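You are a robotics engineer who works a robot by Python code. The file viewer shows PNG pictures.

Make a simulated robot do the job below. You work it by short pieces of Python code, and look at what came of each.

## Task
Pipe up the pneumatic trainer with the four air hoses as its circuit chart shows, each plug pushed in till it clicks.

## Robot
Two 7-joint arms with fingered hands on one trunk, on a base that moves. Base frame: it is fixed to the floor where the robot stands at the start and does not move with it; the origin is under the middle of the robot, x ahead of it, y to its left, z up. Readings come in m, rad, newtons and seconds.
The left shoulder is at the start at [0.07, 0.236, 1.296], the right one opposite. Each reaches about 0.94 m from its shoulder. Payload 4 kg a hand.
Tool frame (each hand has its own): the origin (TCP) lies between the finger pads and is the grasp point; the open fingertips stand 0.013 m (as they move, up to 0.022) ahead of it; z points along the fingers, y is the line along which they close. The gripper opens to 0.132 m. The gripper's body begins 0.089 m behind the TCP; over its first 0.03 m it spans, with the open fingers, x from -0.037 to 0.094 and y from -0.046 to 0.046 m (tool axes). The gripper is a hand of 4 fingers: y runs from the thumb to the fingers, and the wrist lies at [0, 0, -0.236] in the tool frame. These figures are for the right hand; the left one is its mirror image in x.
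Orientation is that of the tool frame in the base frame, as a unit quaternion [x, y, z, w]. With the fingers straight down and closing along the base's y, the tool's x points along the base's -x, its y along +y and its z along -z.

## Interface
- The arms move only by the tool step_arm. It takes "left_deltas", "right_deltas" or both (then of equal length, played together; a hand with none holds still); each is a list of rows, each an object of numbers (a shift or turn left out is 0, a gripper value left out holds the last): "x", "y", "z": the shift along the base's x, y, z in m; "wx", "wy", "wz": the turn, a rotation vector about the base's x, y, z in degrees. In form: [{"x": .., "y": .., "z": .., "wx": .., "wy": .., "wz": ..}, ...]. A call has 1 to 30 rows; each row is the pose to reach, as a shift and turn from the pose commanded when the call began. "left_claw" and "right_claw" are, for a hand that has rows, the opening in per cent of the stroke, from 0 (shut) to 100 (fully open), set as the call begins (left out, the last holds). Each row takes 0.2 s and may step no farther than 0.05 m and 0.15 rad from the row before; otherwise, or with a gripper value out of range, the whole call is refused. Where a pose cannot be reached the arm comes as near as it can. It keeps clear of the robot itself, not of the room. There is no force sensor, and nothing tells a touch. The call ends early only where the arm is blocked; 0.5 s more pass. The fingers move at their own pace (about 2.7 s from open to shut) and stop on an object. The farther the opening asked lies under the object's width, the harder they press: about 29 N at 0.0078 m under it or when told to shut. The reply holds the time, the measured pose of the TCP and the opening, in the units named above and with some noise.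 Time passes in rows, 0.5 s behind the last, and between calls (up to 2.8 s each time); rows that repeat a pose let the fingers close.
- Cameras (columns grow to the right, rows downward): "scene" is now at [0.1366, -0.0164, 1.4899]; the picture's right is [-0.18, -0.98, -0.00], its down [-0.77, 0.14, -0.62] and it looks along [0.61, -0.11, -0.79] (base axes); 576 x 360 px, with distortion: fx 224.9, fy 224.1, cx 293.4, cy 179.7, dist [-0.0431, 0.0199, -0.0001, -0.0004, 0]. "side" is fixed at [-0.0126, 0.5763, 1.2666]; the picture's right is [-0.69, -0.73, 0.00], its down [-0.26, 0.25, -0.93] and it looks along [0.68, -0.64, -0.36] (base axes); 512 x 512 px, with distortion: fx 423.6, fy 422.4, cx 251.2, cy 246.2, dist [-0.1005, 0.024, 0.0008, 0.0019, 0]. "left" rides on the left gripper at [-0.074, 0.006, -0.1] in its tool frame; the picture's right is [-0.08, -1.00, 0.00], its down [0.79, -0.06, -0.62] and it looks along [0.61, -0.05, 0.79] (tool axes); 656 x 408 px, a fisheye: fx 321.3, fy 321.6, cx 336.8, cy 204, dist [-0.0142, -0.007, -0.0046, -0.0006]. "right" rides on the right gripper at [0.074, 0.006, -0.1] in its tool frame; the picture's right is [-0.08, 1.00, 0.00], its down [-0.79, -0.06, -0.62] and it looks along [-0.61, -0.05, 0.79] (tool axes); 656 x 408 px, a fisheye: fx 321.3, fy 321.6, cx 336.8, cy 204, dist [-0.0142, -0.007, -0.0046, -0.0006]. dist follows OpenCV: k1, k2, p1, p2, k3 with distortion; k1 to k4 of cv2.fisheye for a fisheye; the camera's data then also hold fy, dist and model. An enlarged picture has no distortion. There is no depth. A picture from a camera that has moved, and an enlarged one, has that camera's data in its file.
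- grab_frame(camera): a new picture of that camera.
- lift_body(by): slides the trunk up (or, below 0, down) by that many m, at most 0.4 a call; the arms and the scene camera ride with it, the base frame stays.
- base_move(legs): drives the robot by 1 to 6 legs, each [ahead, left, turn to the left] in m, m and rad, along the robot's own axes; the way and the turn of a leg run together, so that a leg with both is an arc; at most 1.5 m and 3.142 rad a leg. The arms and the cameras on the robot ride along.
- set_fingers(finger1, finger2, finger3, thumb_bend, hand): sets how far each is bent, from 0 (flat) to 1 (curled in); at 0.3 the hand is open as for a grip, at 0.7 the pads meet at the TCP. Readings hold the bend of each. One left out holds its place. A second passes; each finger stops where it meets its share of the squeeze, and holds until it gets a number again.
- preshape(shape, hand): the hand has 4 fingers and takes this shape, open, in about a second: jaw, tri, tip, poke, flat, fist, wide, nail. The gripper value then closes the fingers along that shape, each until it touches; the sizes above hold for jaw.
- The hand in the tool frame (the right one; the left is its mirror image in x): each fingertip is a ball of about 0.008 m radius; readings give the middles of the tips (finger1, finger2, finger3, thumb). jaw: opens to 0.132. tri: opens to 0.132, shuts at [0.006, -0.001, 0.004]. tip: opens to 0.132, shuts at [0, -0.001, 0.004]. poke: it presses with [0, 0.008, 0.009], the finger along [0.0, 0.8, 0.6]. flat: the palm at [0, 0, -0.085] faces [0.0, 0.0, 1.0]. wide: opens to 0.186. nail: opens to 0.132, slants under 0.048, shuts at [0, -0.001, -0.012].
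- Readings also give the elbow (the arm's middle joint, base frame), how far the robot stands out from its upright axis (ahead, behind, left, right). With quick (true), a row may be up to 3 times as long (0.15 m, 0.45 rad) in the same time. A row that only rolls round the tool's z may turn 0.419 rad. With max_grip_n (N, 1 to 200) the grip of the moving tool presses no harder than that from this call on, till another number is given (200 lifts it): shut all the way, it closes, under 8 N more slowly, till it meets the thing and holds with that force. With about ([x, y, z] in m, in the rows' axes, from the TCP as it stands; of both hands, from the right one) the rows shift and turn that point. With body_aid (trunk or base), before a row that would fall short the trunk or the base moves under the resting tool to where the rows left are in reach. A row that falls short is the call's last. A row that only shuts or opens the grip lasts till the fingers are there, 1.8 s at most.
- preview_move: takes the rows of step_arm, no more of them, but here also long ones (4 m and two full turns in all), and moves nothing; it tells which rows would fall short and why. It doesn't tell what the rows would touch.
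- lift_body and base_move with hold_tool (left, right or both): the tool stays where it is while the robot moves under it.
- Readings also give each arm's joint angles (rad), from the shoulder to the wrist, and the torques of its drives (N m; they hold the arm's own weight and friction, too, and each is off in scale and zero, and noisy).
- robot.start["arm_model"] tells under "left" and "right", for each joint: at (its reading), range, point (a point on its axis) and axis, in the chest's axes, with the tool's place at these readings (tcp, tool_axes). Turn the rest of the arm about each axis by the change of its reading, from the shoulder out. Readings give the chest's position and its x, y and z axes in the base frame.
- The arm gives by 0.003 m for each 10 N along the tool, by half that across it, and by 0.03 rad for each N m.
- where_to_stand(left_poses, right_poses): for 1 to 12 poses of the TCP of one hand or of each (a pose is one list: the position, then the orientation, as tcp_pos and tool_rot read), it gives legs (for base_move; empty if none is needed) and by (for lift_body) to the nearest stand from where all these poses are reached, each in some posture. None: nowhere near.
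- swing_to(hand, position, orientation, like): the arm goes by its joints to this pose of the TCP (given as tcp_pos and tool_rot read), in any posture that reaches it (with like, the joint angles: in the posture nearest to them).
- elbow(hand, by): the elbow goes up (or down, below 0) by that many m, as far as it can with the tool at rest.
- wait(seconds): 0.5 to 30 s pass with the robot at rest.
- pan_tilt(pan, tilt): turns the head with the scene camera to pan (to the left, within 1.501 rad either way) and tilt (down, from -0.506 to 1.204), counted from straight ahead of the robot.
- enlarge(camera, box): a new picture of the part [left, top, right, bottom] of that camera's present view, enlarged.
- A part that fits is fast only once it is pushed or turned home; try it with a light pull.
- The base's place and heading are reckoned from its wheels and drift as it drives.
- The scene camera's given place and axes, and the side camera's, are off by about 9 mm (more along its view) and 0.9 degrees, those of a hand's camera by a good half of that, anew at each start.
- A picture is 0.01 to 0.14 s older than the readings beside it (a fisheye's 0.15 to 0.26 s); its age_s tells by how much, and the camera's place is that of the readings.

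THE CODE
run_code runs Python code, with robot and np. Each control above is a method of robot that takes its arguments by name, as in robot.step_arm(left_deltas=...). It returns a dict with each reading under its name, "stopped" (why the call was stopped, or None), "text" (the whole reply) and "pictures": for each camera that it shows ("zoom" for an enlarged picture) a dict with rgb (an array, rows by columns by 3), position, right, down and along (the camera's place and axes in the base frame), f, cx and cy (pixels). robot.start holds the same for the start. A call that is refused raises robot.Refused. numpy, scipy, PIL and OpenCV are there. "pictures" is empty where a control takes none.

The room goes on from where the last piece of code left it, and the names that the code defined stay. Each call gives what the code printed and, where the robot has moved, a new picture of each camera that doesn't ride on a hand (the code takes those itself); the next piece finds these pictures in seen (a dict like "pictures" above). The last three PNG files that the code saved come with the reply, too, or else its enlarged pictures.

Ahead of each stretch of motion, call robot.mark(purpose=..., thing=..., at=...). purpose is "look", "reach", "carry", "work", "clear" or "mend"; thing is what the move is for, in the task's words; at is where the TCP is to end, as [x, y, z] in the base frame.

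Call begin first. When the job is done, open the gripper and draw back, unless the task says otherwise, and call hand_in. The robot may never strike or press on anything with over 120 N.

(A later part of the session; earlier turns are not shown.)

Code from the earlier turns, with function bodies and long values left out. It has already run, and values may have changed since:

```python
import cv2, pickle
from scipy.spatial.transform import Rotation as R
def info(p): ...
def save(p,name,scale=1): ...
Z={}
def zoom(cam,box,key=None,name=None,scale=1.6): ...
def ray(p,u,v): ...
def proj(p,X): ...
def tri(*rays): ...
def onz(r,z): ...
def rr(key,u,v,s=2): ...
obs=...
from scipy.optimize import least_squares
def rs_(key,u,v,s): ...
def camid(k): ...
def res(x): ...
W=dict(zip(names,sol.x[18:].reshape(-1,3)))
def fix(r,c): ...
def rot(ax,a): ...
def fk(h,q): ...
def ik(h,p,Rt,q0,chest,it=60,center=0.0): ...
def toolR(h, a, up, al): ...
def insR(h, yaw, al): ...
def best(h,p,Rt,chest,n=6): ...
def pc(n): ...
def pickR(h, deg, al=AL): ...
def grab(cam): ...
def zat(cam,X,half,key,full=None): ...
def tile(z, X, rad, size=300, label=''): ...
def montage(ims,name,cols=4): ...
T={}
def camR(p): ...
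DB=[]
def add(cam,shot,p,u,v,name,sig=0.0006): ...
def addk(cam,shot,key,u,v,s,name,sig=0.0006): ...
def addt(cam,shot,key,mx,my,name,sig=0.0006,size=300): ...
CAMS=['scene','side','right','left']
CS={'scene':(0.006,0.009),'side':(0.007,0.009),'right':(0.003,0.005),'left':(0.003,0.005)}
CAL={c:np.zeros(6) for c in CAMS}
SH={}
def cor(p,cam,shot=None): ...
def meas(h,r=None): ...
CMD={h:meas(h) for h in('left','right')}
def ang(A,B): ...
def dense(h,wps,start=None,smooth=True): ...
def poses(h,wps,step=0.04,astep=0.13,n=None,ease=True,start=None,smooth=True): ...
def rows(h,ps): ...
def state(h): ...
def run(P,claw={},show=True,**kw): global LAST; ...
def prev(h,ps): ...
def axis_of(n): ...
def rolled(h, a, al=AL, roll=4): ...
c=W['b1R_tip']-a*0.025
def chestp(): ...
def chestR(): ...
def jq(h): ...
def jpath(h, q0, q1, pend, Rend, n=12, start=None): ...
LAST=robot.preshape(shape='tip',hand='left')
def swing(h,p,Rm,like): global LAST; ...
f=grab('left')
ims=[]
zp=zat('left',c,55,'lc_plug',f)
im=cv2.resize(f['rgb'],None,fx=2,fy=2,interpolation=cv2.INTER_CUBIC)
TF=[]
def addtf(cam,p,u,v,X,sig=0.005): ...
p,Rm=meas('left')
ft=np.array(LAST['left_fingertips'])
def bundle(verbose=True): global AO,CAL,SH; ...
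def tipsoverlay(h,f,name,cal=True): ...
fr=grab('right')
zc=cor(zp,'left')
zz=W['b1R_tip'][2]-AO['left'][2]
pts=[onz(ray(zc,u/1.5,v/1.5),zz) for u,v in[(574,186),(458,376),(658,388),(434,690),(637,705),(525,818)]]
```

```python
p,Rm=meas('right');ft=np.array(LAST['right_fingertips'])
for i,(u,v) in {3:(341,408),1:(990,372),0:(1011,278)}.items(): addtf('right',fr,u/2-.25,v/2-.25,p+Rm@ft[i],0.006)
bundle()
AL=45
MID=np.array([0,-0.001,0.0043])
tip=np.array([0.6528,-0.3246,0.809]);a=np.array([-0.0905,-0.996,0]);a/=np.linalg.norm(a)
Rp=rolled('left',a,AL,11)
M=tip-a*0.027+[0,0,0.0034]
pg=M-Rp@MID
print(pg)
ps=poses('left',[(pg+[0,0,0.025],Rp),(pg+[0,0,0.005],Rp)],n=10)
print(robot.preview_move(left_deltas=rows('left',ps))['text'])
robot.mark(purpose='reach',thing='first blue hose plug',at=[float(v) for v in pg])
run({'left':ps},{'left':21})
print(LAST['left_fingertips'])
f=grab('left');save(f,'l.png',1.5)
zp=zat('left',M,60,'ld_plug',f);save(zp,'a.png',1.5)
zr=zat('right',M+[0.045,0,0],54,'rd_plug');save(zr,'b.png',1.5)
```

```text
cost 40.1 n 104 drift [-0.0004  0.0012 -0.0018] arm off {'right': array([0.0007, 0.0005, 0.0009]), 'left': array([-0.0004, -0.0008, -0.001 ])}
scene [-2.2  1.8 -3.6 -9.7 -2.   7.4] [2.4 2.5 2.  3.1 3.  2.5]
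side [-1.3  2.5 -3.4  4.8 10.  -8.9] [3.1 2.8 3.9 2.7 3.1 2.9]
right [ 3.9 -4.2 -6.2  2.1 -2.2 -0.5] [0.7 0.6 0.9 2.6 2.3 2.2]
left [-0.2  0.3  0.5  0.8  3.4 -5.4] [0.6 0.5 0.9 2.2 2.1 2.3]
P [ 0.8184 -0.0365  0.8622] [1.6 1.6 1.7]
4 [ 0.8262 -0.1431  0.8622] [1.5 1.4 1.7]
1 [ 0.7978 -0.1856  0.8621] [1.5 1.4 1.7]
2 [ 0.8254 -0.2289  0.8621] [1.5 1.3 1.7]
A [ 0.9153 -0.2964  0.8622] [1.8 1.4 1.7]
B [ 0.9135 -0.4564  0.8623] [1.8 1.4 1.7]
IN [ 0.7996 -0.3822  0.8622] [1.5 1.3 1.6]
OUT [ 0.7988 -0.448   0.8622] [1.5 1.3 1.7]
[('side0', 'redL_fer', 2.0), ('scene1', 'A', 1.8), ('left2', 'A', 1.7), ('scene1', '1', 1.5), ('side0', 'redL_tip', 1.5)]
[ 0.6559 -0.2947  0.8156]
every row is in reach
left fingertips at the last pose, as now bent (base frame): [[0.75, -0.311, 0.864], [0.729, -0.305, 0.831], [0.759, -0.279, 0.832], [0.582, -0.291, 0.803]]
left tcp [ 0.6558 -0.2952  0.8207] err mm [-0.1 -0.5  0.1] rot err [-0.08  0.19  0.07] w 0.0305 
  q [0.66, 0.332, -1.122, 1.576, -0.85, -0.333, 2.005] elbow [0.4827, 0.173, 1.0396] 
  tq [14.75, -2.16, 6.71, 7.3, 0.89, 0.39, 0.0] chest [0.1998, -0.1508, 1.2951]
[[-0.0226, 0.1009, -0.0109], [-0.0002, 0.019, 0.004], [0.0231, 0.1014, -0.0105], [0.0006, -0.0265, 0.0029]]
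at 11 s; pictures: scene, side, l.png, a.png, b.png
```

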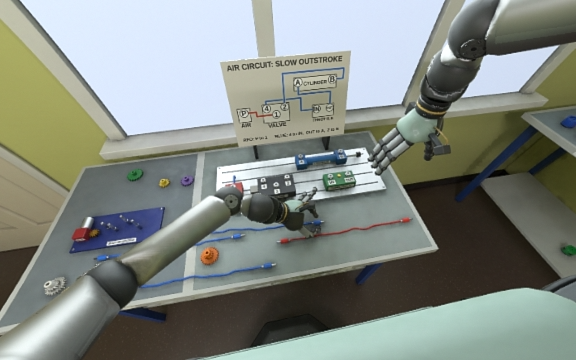

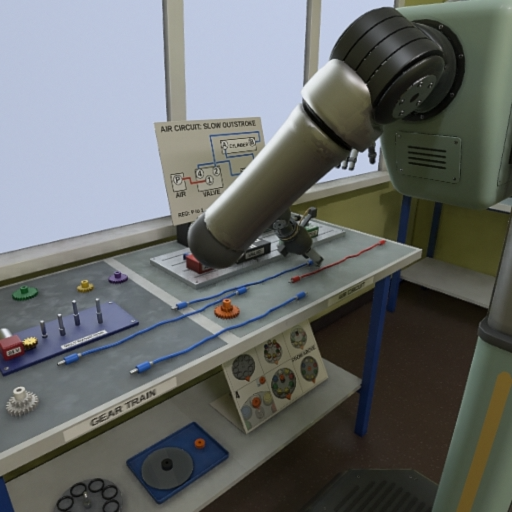

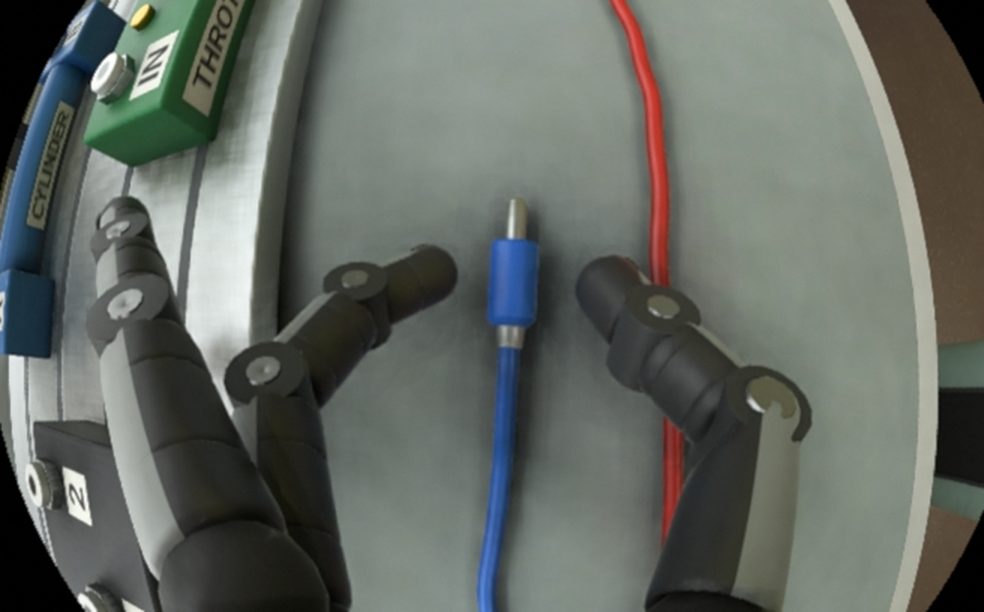

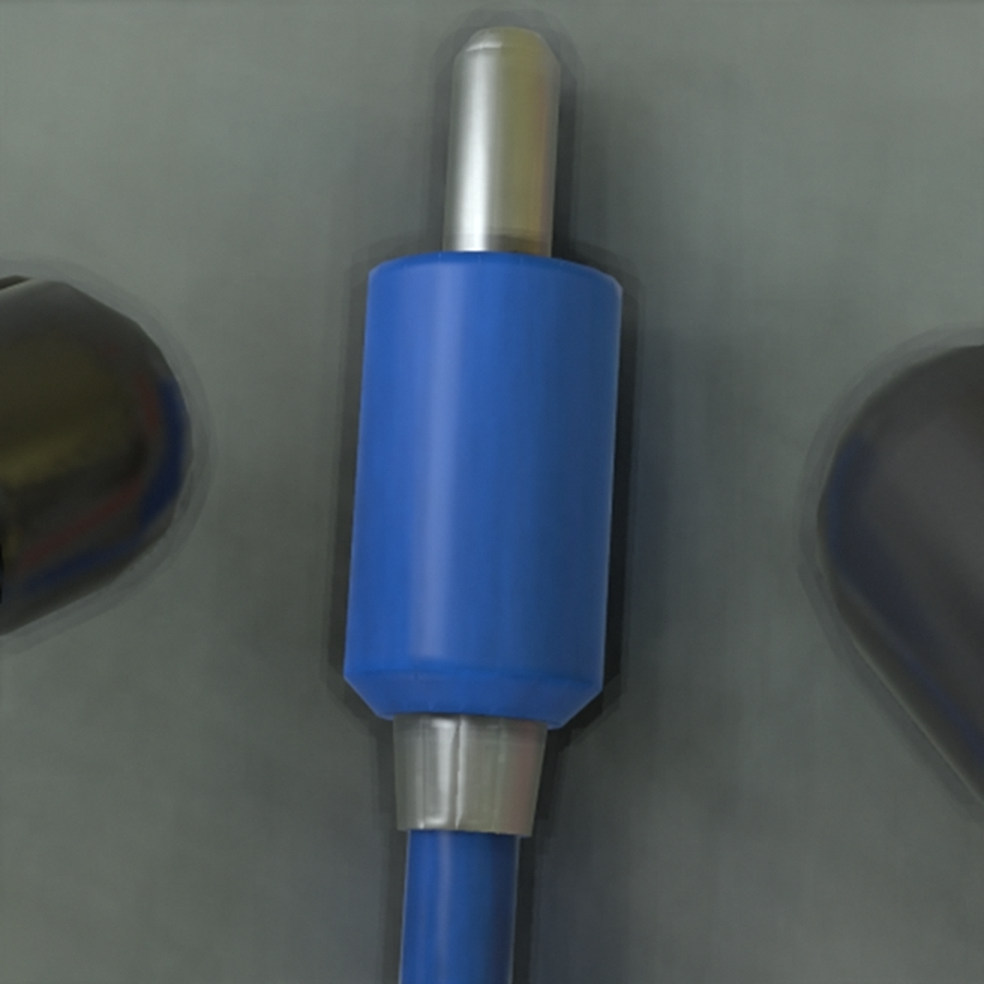

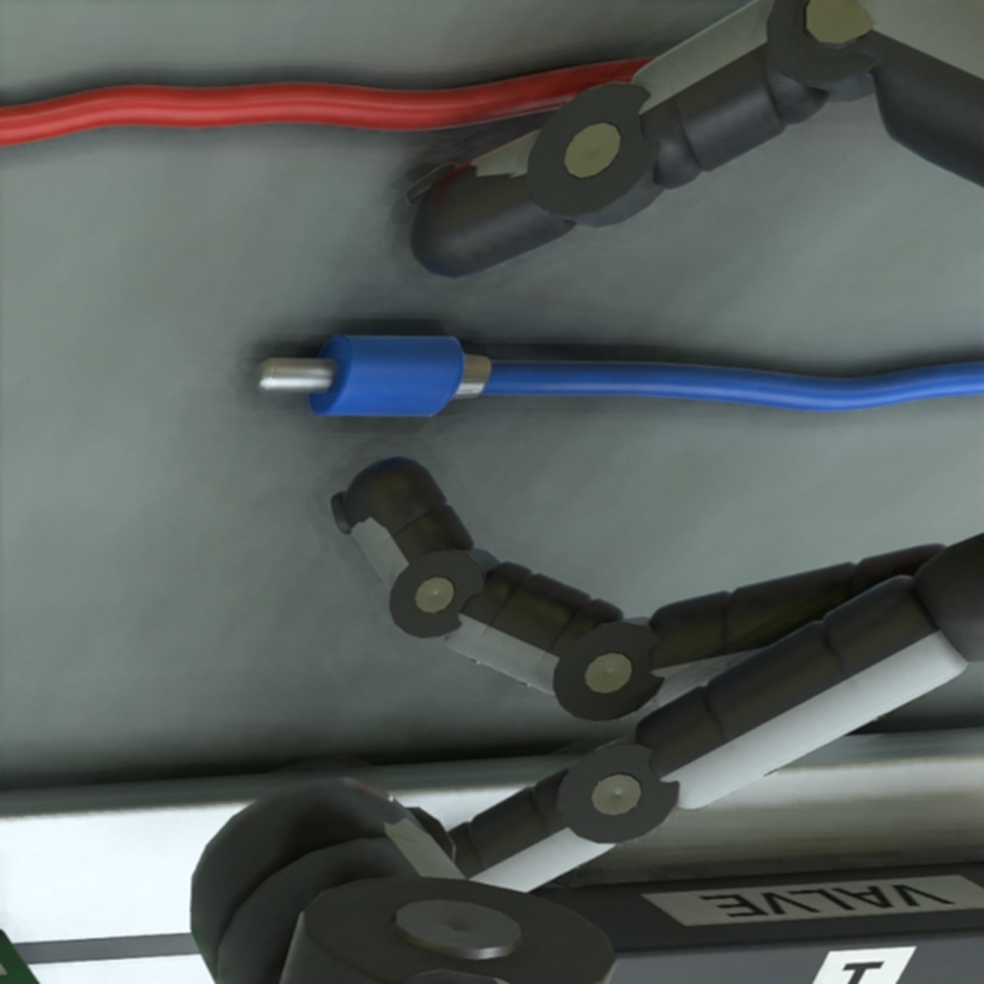

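```python
from scipy.ndimage import map_coordinates, gaussian_filter
PR=dict(rs=0.003,rb=0.007,s1=0.014,s2=0.036,s3=0.038,r3=0.005,rf0=0.0042,rf1=0.0037,s4=0.044)
def plugpts(tip,a,cam,pr=PR):
    # model edge points and points a little along each edge; a points to the tip
    o=cam['position'];P=[];Q=[];G=[]
    def frame(s):
        c=tip-a*s;v=o-c;v=v-a*(v@a);d=np.linalg.norm(v);e=v/d;return c,e,np.cross(a,e),d
    def side(s,r,sg):
        c,e,t,d=frame(s);cs=r/d;return c+r*(cs*e+sg*np.sqrt(1-cs*cs)*t)
    def ring(s,r,th):
        c,e,t,d=frame(s);return c+r*(np.cos(th)*e+np.sin(th)*t)
    for sg in(-1,1):
        for s in np.linspace(0.003,0.0115,8): P.append(side(s,pr['rs'],sg));Q.append(side(s+1e-4,pr['rs'],sg));G.append(0)
        for s in np.linspace(pr['s1']+0.001,pr['s2']-0.001,18): P.append(side(s,pr['rb'],sg));Q.append(side(s+1e-4,pr['rb'],sg));G.append(1)
    # outline of the front rim: near half if the face is hidden, else far half
    sees=(o-(tip-a*pr['s1']))@a>0
    ths=np.r_[np.linspace(-1.2,1.2,17)] if not sees else np.r_[np.linspace(1.9,2.5,6),-np.linspace(1.9,2.5,6)]
    for th in ths: P.append(ring(pr['s1'],pr['rb']-0.0005,th));Q.append(ring(pr['s1'],pr['rb']-0.0005,th+0.01));G.append(2)
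    for th in np.linspace(-1.0,1.0,11): P.append(ring(pr['s4'],pr['rf1'],th));Q.append(ring(pr['s4'],pr['rf1'],th+0.01));G.append(3)
    back=(o-(tip-a*pr['s3']))@a<0
    for th in np.linspace(-1.0,1.0,11):
        r_=pr['rf0'] if back else pr['r3'];P.append(ring(pr['s3'],r_,th));Q.append(ring(pr['s3'],r_,th+0.01));G.append(4)
    return np.array(P),np.array(Q),np.array(G)
def chans(z):
    im=z['rgb'].astype(float);r_,g_,b_=im[...,0],im[...,1],im[...,2]
    col=np.maximum(b_-(r_+g_)/2,r_-(g_+b_)/2)
    return gaussian_filter(col,1.0),gaussian_filter(im.mean(2),1.0)
def findedges(z,ch,P,Q,G,rad):
    uv=proj(z,P);t=proj(z,Q)-uv;t/=np.linalg.norm(t,axis=1)[:,None];n=np.c_[-t[:,1],t[:,0]]
    ss=np.arange(-rad,rad+.01,0.25);E=[];w=[]
    for i in range(len(P)):
        im=ch[1] if G[i]==0 else ch[0]
        pr_=np.mean([map_coordinates(im,[uv[i,1]+ss*n[i,1]+k*t[i,1],uv[i,0]+ss*n[i,0]+k*t[i,0]],order=1,mode='nearest') for k in(-1.5,0,1.5)],0)
        g=np.abs(np.gradient(pr_))*4;j=g.argmax()
        ok=0<j<len(ss)-1 and g[j]>(2.0 if G[i]==0 else 4.0)
        lo,hi=max(j-6,0),min(j+7,len(ss));gg=np.clip(g[lo:hi]-0.5*g[j],0,None)
        s=(ss[lo:hi]*gg).sum()/max(gg.sum(),1e-9)
        E.append(uv[i]+s*n[i]);w.append((0.5 if G[i]==0 else 1.0) if ok else 0)
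    return np.array(E),n,np.array(w)
def fitplug(views,tip,a,free=(),rads=(25,12,6,4),flat=False,draw=None,pr=None,mask=None):
    pr=dict(pr or PR);chs=[chans(z) for z in views];tip=np.array(tip,float);a=np.array(a,float)/np.linalg.norm(a)
    for rad in rads:
        ed=[]
        for z,ch in zip(views,chs):
            P,Q,G=plugpts(tip,a,z,pr);E,n,w=findedges(z,ch,P,Q,G,rad)
            if mask is not None: w=w*mask(P,G,tip,a)
            ed.append((E,n,w))
        e1=np.cross(a,[0,0,1.] if abs(a[2])<.9 else [1.,0,0]);e1/=np.linalg.norm(e1);e2=np.cross(a,e1)
        def un(x):
            a2=a+(x[3]*e1+x[4]*e2)*0.05;a2/=np.linalg.norm(a2);p2=dict(pr)
            for k,v in zip(free,x[5:]): p2[k]=pr[k]+v*1e-3
            return tip-a*0.025+x[:3]*1e-3+a2*0.025,a2,p2
        def fr_(x):
            t2,a2,p2=un(x);out=[]
            for z,(E,n,w) in zip(views,ed):
                P,_,_=plugpts(t2,a2,z,p2)
                if len(P)!=len(E): out.append(np.ones(len(E))*5);continue
                out.append(((proj(z,P)-E)*n).sum(1)*w)
            out.append([a2[2]*(300 if flat else 0)]);out.append(x*0.05)
            return np.concatenate(out)
        s=least_squares(fr_,np.zeros(5+len(free)),loss='cauchy',f_scale=max(rad/6,0.6),diff_step=None)
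        tip,a,pr=un(s.x)
    if draw:
        ims=[]
        for z,(E,n,w) in zip(views,ed):
            im=cv2.resize(z['rgb'],None,fx=1.5,fy=1.5,interpolation=cv2.INTER_CUBIC)
            for u in proj(z,plugpts(tip,a,z,pr)[0]): cv2.circle(im,tuple(((u+.5)*1.5-.5).round().astype(int).tolist()),2,(0,255,0),-1)
            for u,ww in zip(E,w):
                if ww: cv2.circle(im,tuple(((u+.5)*1.5-.5).round().astype(int).tolist()),1,(255,255,0),-1)
            ims.append(im)
        save(np.hstack(ims),draw)
    return tip,a,pr,float(np.median(np.abs(s.fun[:-(6+len(free))])))
v1=cor(Z['lc_plug'],'left');v2=cor(Z['ld_plug'],'left')
for v in(v1,v2):
    print(fitplug([v],tip,a,flat=True,free=('s2','s3','s4','rs','rf1'),draw='a.png' if v is v1 else 'b.png'))
    print(fitplug([v],tip,a)[:2])
```

```text
(array([ 0.6528, -0.325 ,  0.807 ]), array([-0.0869, -0.9962,  0.0005]), {'rs': np.float64(0.0030342935397743476), 'rb': 0.007, 's1': 0.014, 's2': np.float64(0.01698960379935898), 's3': np.float64(0.03825645084583579), 'r3': 0.005, 'rf0': 0.0042, 'rf1': np.float64(0.0006971244354232039), 's4': np.float64(0.04421645972868784)}, 0.07369777925332144)
(array([ 0.6528, -0.3248,  0.8092]), array([-0.0879, -0.9956,  0.0311]))
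(array([ 0.6537, -0.3249,  0.8063]), array([-0.0891, -0.996 ,  0.001 ]), {'rs': np.float64(0.002965421567225712), 'rb': 0.007, 's1': 0.014, 's2': np.float64(0.03597536744953273), 's3': np.float64(0.03827815048726388), 'r3': 0.005, 'rf0': 0.0042, 'rf1': np.float64(0.0019103317801204022), 's4': np.float64(0.044350672528897794)}, 0.12593747082603984)
(array([ 0.6535, -0.3246,  0.8083]), array([-0.0917, -0.9948,  0.045 ]))
at 11 s; pictures: a.png, b.png
```

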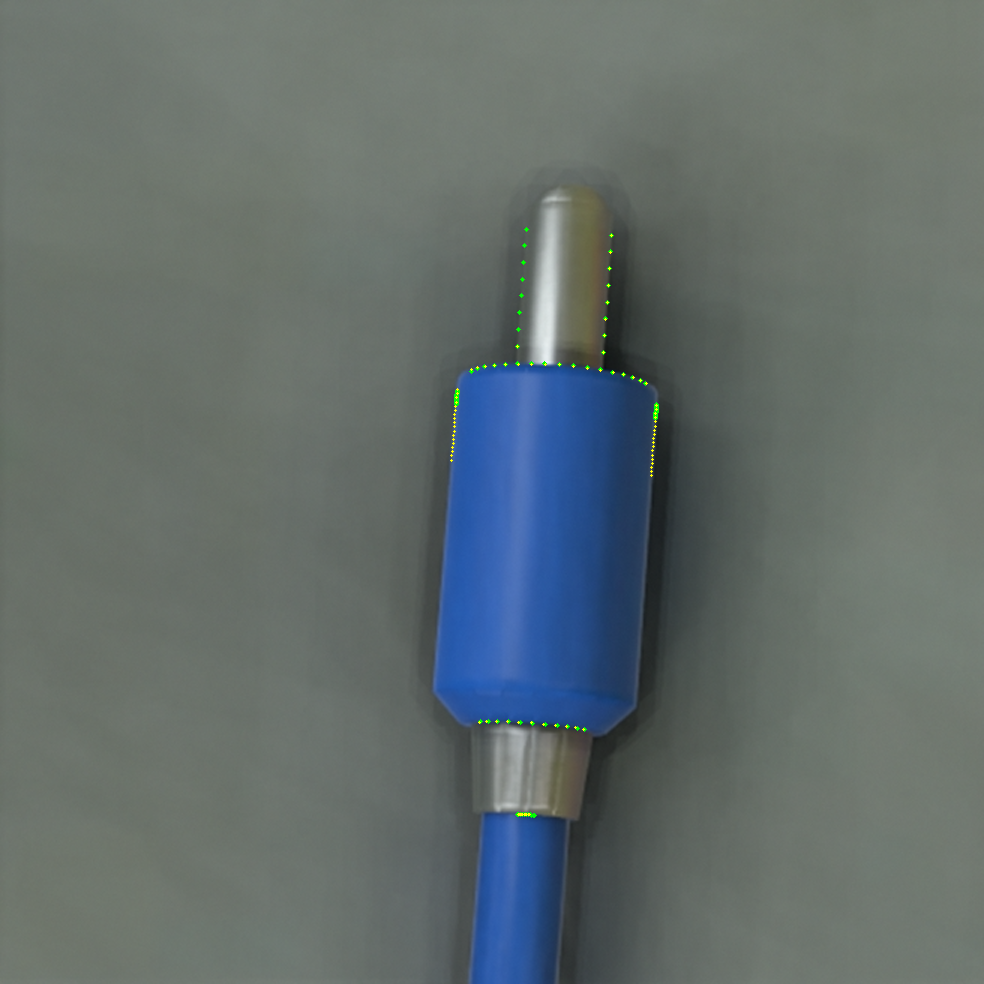

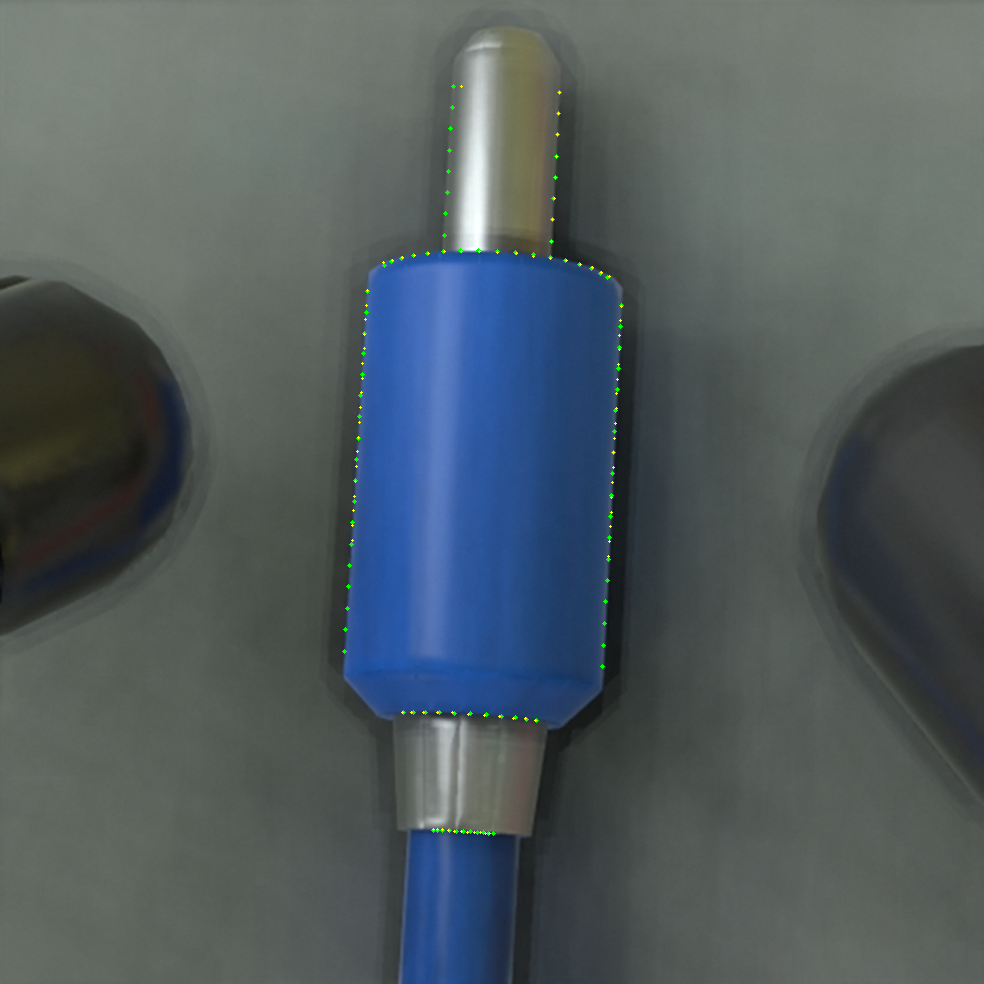

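```python
PR.update(s3=0.03827,s4=0.0443)
for v in(v1,v2): print(fitplug([v],tip,a)[:2],fitplug([v],tip,a,flat=True)[:2])
tip=np.array([0.6535,-0.3249,0.8068]);a=np.array([-0.089,-0.996,0])
MID=np.array([0,-0.0025,0.0035])
pg=tip-a*0.027+[0,0,0.0034]-Rp@MID;print(pg)
run({'left':poses('left',[(pg+[0,0,0.0005],Rp)],n=2)},{'left':16})
run({'left':[(pg,Rp)]*3},{'left':0})
print(LAST['left_fingertips'],LAST['left_bend'])
f=grab('left')
zp=zat('left',M,60,'le_plug',f);save(zp,'a.png',1.5)
print(fitplug([cor(zp,'left')],tip,a,draw='a.png')[:2])
zr=zat('right',M+[0.045,0,0],54,'re_plug');save(zr,'b.png',1.5)
```

```text
(array([ 0.6528, -0.3251,  0.8076]), array([-0.088 , -0.9959,  0.019 ])) (array([ 0.6528, -0.325 ,  0.8073]), array([-0.0882, -0.9961,  0.0003]))
(array([ 0.6537, -0.3249,  0.807 ]), array([-0.0898, -0.9956,  0.0279])) (array([ 0.6538, -0.3248,  0.8065]), array([-0.0865, -0.9963,  0.0008]))
[ 0.6581 -0.2957  0.8131]
left tcp [ 0.6575 -0.2951  0.8162] err mm [-0.6  0.6  2.6] rot err [-0.27  0.23  0.13] w 0.0192 
  q [0.654, 0.326, -1.124, 1.557, -0.838, -0.325, 1.988] elbow [0.4848, 0.1678, 1.0371] 
  tq [13.65, -0.57, 5.09, 4.62, 0.39, -0.17, -0.02] chest [0.1993, -0.1509, 1.295]
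left tcp [ 0.658  -0.2973  0.8181] err mm [-0.1 -1.6  5. ] rot err [-0.51 -0.28  0.14] w 0.0074 
  q [0.656, 0.326, -1.124, 1.56, -0.834, -0.326, 1.986] elbow [0.4827, 0.171, 1.0368] 
  tq [11.01, 1.54, 3.4, 3.34, -0.23, -0.91, 0.05] chest [0.1989, -0.1509, 1.295]
[[-0.0232, 0.087, -0.0001], [0.0006, 0.0095, 0.0049], [0.0229, 0.0912, -0.0028], [0.0009, -0.0061, -0.0002]] [0.17, 0.7, 0.13, 0.69]
(array([ 0.6538, -0.3246,  0.8184]), array([-0.0715, -0.9628,  0.2607]))
at 14 s; pictures: scene, side, a.png, b.png
```

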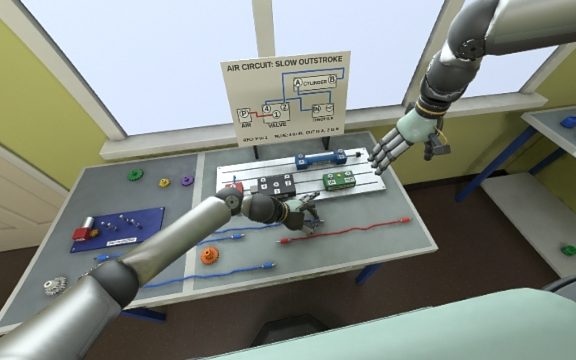

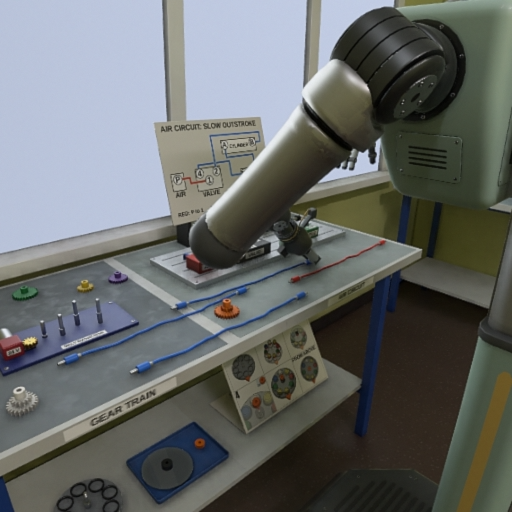

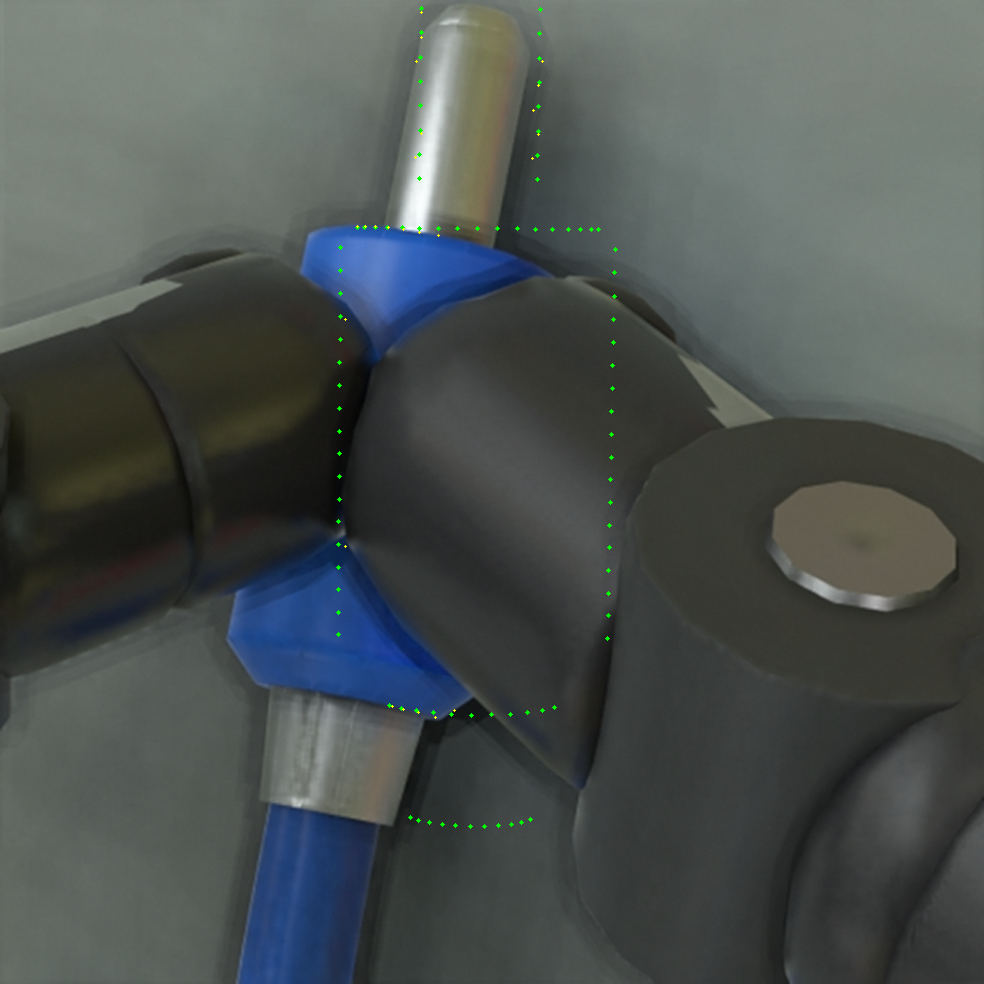

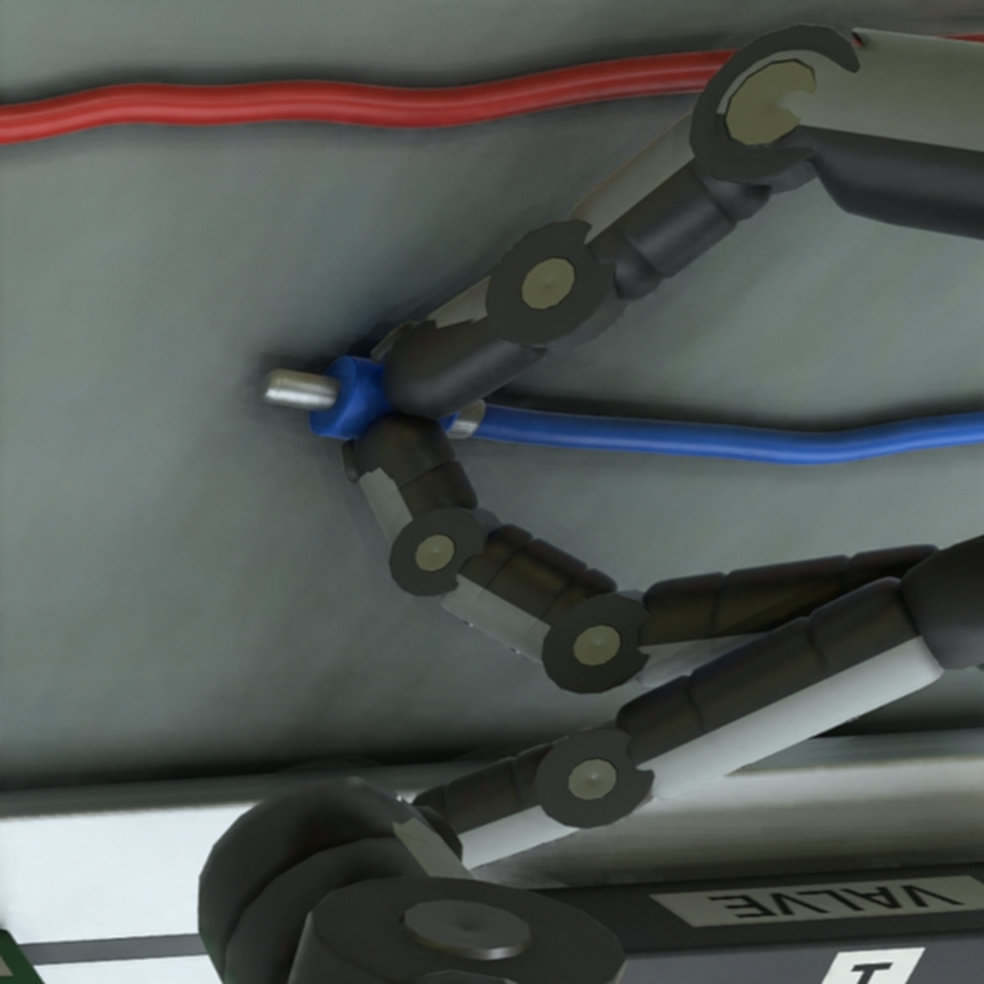

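```python
AL=60
Rp=rolled('left',np.array([-0.17,-0.985,0]),AL,6.5)
robot.mark(purpose='mend',thing='first blue hose plug',at=[0.659,-0.296,0.826])
run({'left':poses('left',[(pg+[0,0,0.009],CMD['left'][1]),(pg+[0.001,0,0.013],Rp)],n=5)},{'left':21})
print(LAST['left_fingertips'],LAST['left_bend'])
f=grab('left');save(f,'l.png',1.5)
zp=zat('left',M,64,'lf_plug',f)
a0=np.array([-0.2,-0.98,0]);t0=np.array([0.654,-0.324,0.807])
print(fitplug([cor(zp,'left')],t0,a0,flat=True,draw='a.png',rads=(45,25,12,6,4)))
```

```text
left tcp [ 0.6588 -0.2944  0.8259] err mm [-0.3  1.3 -0.2] rot err [ 0.05 -0.01  0.01] w 0.0269 
  q [0.831, 0.182, -1.164, 1.473, -1.157, -0.473, 2.231] elbow [0.5297, 0.1199, 1.0725] 
  tq [16.83, -4.26, 6.82, 5.59, 0.69, 0.29, -0.06] chest [0.1996, -0.1508, 1.2939]
[[-0.0237, 0.097, -0.0083], [0.0003, 0.0222, 0.006], [0.0233, 0.102, -0.0109], [-0.0008, -0.0233, 0.0038]] [0.05, 0.62, 0.01, 0.62]
(array([ 0.6539, -0.3213,  0.8062]), array([-0.1688, -0.9856, -0.0022]), {'rs': 0.003, 'rb': 0.007, 's1': 0.014, 's2': 0.036, 's3': 0.03827, 'r3': 0.005, 'rf0': 0.0042, 'rf1': 0.0037, 's4': 0.0443}, 0.2626940793346464)
at 16 s; pictures: scene, side, l.png, a.png
```

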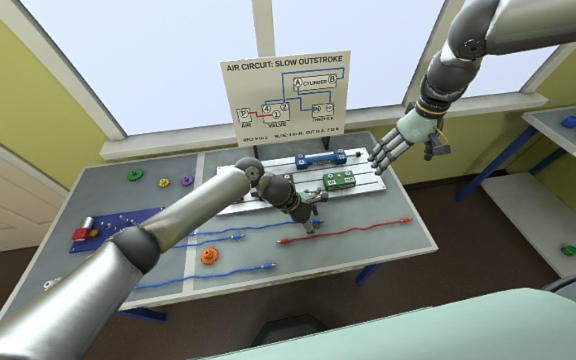

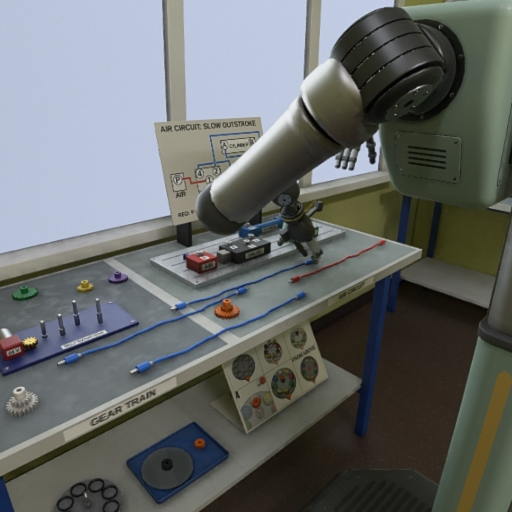

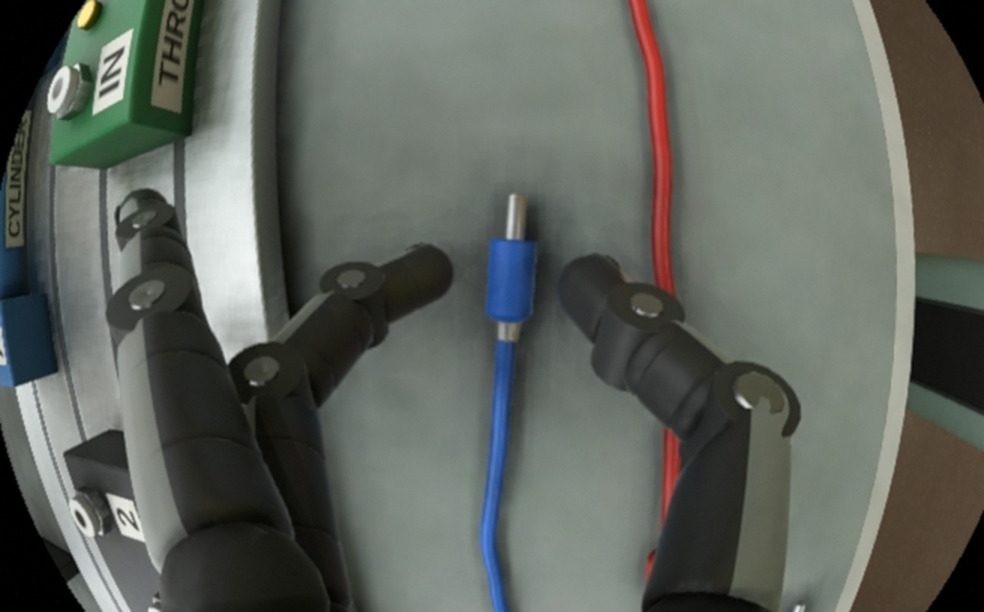

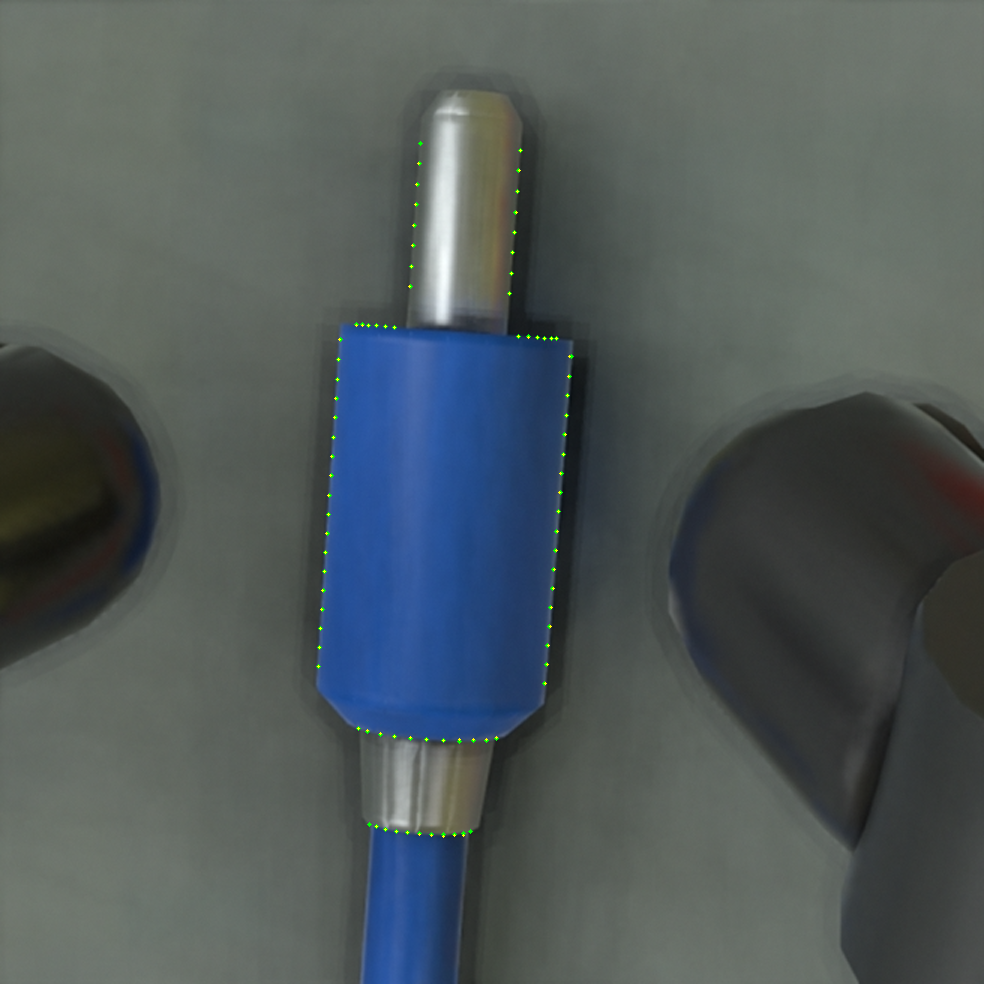

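```python
tip=np.array([0.6539,-0.3213,0.8066]);a=np.array([-0.1688,-0.9856,0])
MID=np.array([0,-0.001,0.004])
pg=tip-a*0.027;pg[2]=0.8105;pg=pg-Rp@MID;print(pg)
robot.mark(purpose='reach',thing='first blue hose plug',at=[float(v) for v in pg])
run({'left':poses('left',[(pg,Rp)],n=3)})
def tips(h):
    p,Rm=meas(h);ft=np.array(LAST[h+'_fingertips']);print('tool',ft.tolist(),LAST[h+'_bend']);print('base',(p+ft@Rm.T).round(4).tolist())
tips('left')
```

```text
[ 0.6594 -0.2928  0.8141]
left tcp [ 0.6596 -0.2937  0.8172] err mm [ 0.2 -0.9  3.1] rot err [-0.18  0.22 -0.15] w 0.027 
  q [0.819, 0.183, -1.169, 1.449, -1.133, -0.464, 2.199] elbow [0.5257, 0.1199, 1.0662] 
  tq [13.77, -0.82, 5.17, 3.43, 0.1, -0.62, -0.2] chest [0.1971, -0.1501, 1.2943]
tool [[-0.0237, 0.097, -0.0083], [0.0003, 0.0222, 0.006], [0.0233, 0.102, -0.0109], [-0.0002, -0.0236, 0.0029]] [0.05, 0.62, 0.01, 0.61]
base [[0.7497, -0.326, 0.8468], [0.6814, -0.3003, 0.8143], [0.7641, -0.286, 0.8261], [0.6365, -0.2913, 0.8122]]
at 17 s; pictures: scene, side
```

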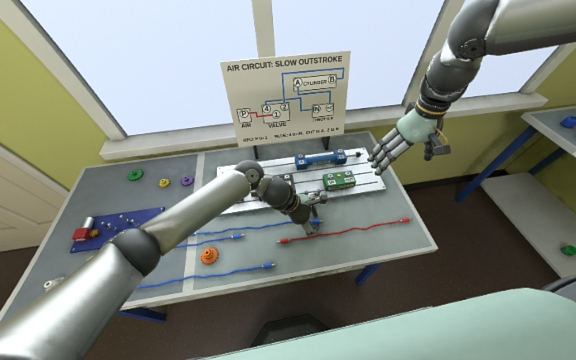

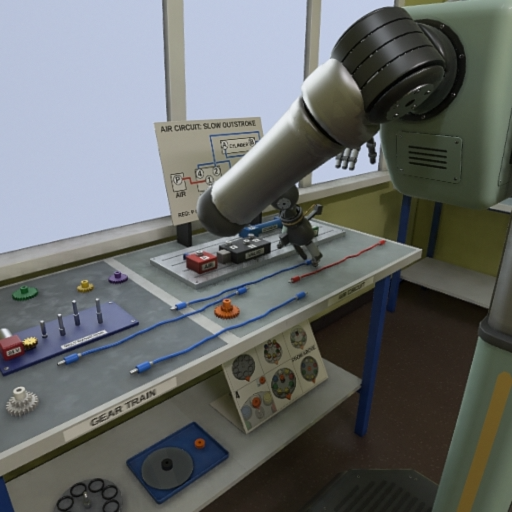

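```python
RAD=[0.0082,0.0082,0.0082,0.01]
def overlay(z,h,plug=None,sc=1.5):
    p,Rm=meas(h);im=cv2.resize(z['rgb'],None,fx=sc,fy=sc,interpolation=cv2.INTER_CUBIC)
    for t,r_ in zip(LAST[h+'_fingertips'],RAD):
        X=p+Rm@np.array(t);v=X-z['position'];v/=np.linalg.norm(v);e1=np.cross(v,[0,1,0.1]);e1/=np.linalg.norm(e1);e2=np.cross(v,e1)
        th=np.linspace(0,6.283,40);uv=proj(z,X+r_*(np.outer(np.cos(th),e1)+np.outer(np.sin(th),e2)))
        for u in uv: cv2.circle(im,tuple(((u+.5)*sc-.5).round().astype(int).tolist()),1,(255,255,0),-1)
    if plug is not None:
        for u in proj(z,plugpts(plug[0],plug[1],z)[0]): cv2.circle(im,tuple(((u+.5)*sc-.5).round().astype(int).tolist()),1,(0,255,0),-1)
    return im
zr=zat('right',pg+[0.01,0,0],40,'rf');save(overlay(cor(zr,'right'),'left',(tip,a)),'a.png')
zs=zat('side',pg+[0.04,0,0],42,'sf');save(overlay(cor(zs,'side'),'left',(tip,a),2.2),'b.png')
zl=zat('left',pg,80,'lg');save(overlay(cor(zl,'left'),'left',(tip,a)),'c.png')
print(fitplug([cor(zr,'right')],tip,a,flat=True)[:2],fitplug([cor(zl,'left')],tip,a,flat=True)[:2])
```

```text
(array([ 0.6552, -0.3211,  0.8015]), array([-0.164 , -0.9865, -0.0007])) (array([ 0.6558, -0.3227,  0.8047]), array([-0.1635, -0.9865,  0.0004]))
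at 17 s; pictures: a.png, b.png, c.png
```

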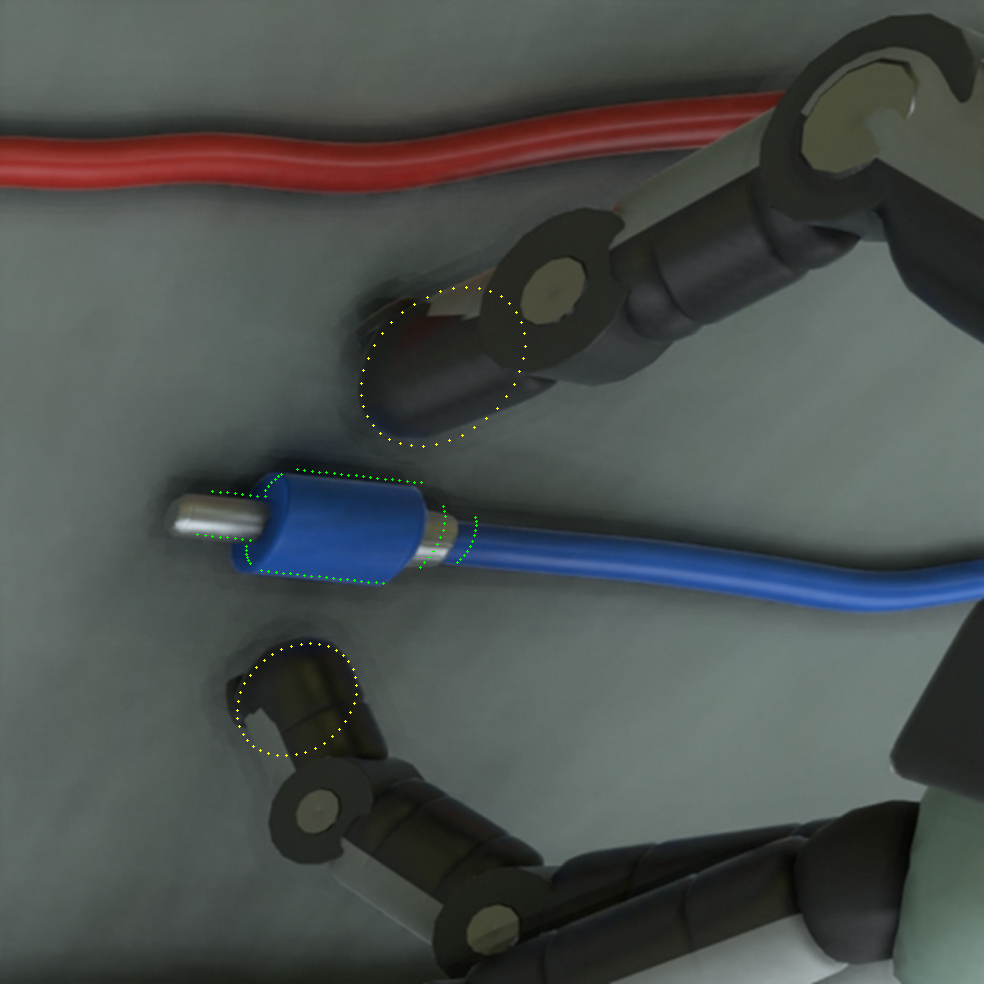

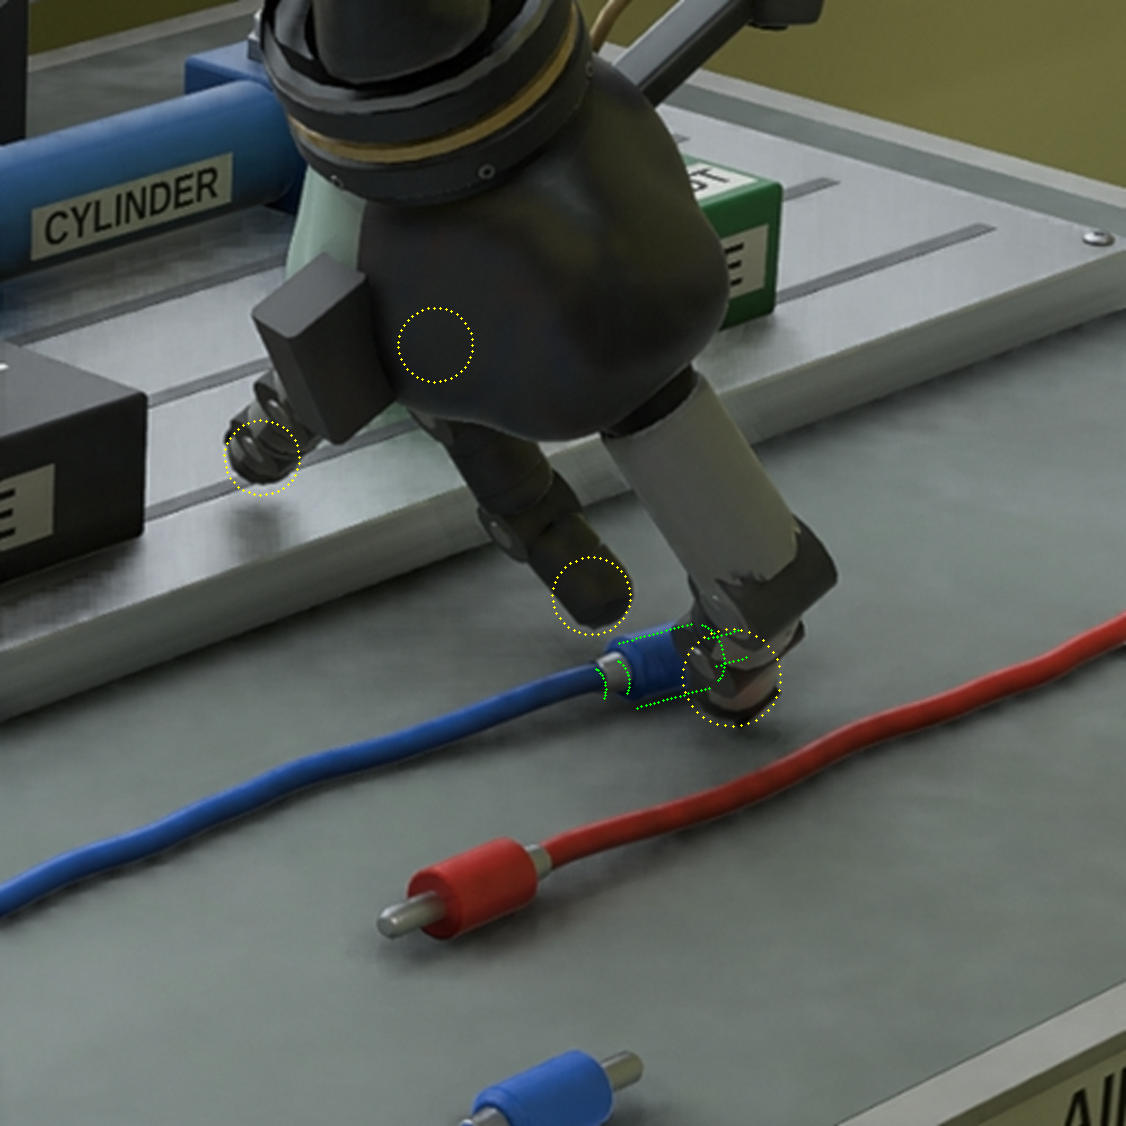

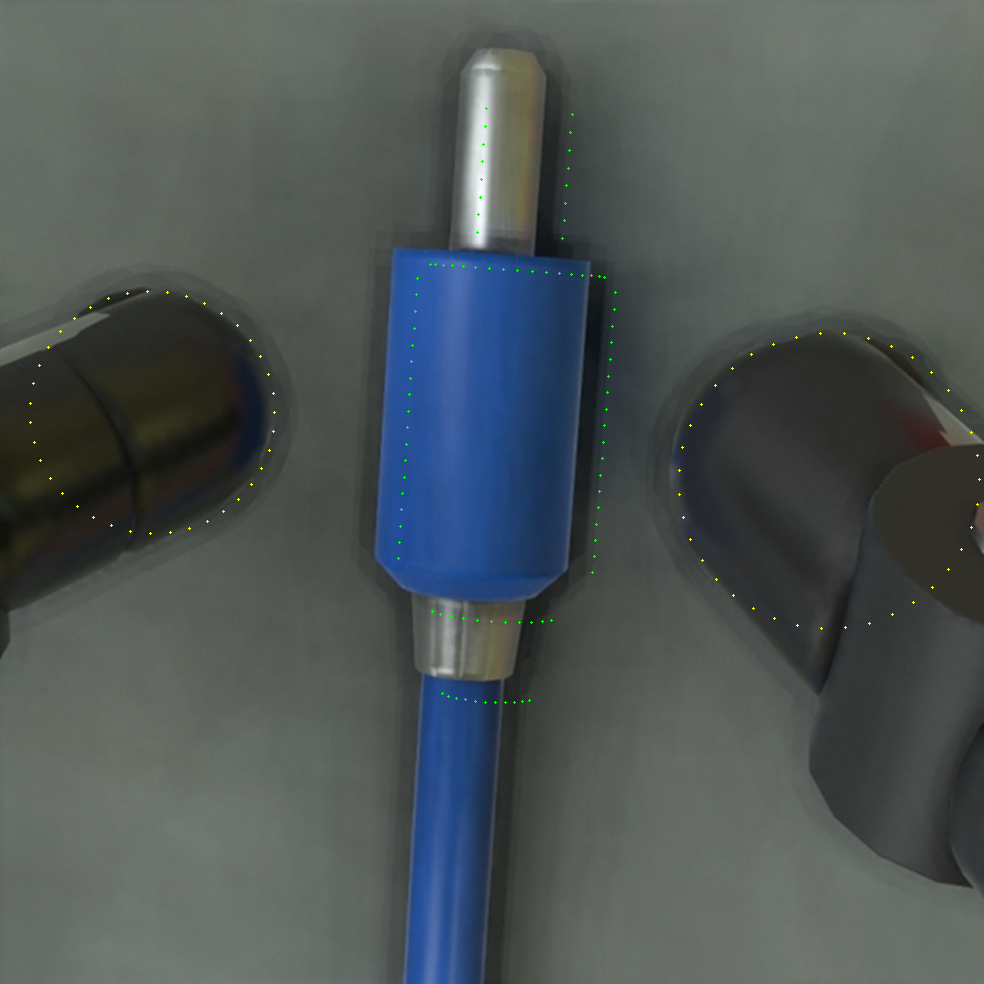

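```python
LAST=robot.set_fingers(finger1=0,finger2=0.72,finger3=0,thumb_bend=0.72,hand='left')
state('left');tips('left')
zl=zat('left',pg,80,'lh');save(overlay(cor(zl,'left'),'left'),'c.png')
zr=zat('right',pg+[0.01,0,0],40,'rf');save(overlay(cor(zr,'right'),'left'),'a.png')
```

```text
left tcp [ 0.6582 -0.2933  0.8173] err mm [-1.2 -0.5  3.2] rot err [-0.02  0.08 -0.02] w 0.1042 
  q [0.819, 0.185, -1.169, 1.452, -1.134, -0.464, 2.199] elbow [0.5259, 0.1231, 1.0705] 
  tq [14.92, -1.55, 4.96, 3.65, 0.57, -0.65, -0.11] chest [0.1971, -0.1497, 1.2942]
tool [[-0.0223, 0.104, -0.0124], [-0.0006, 0.0113, 0.0061], [0.0226, 0.1034, -0.0131], [0.0003, -0.0116, 0.0043]] [0.0, 0.68, 0.0, 0.69]
base [[0.7554, -0.3234, 0.8507], [0.6692, -0.2988, 0.8136], [0.7639, -0.2851, 0.8289], [0.6469, -0.2933, 0.8122]]
at 17 s; pictures: scene, side, c.png, a.png
```

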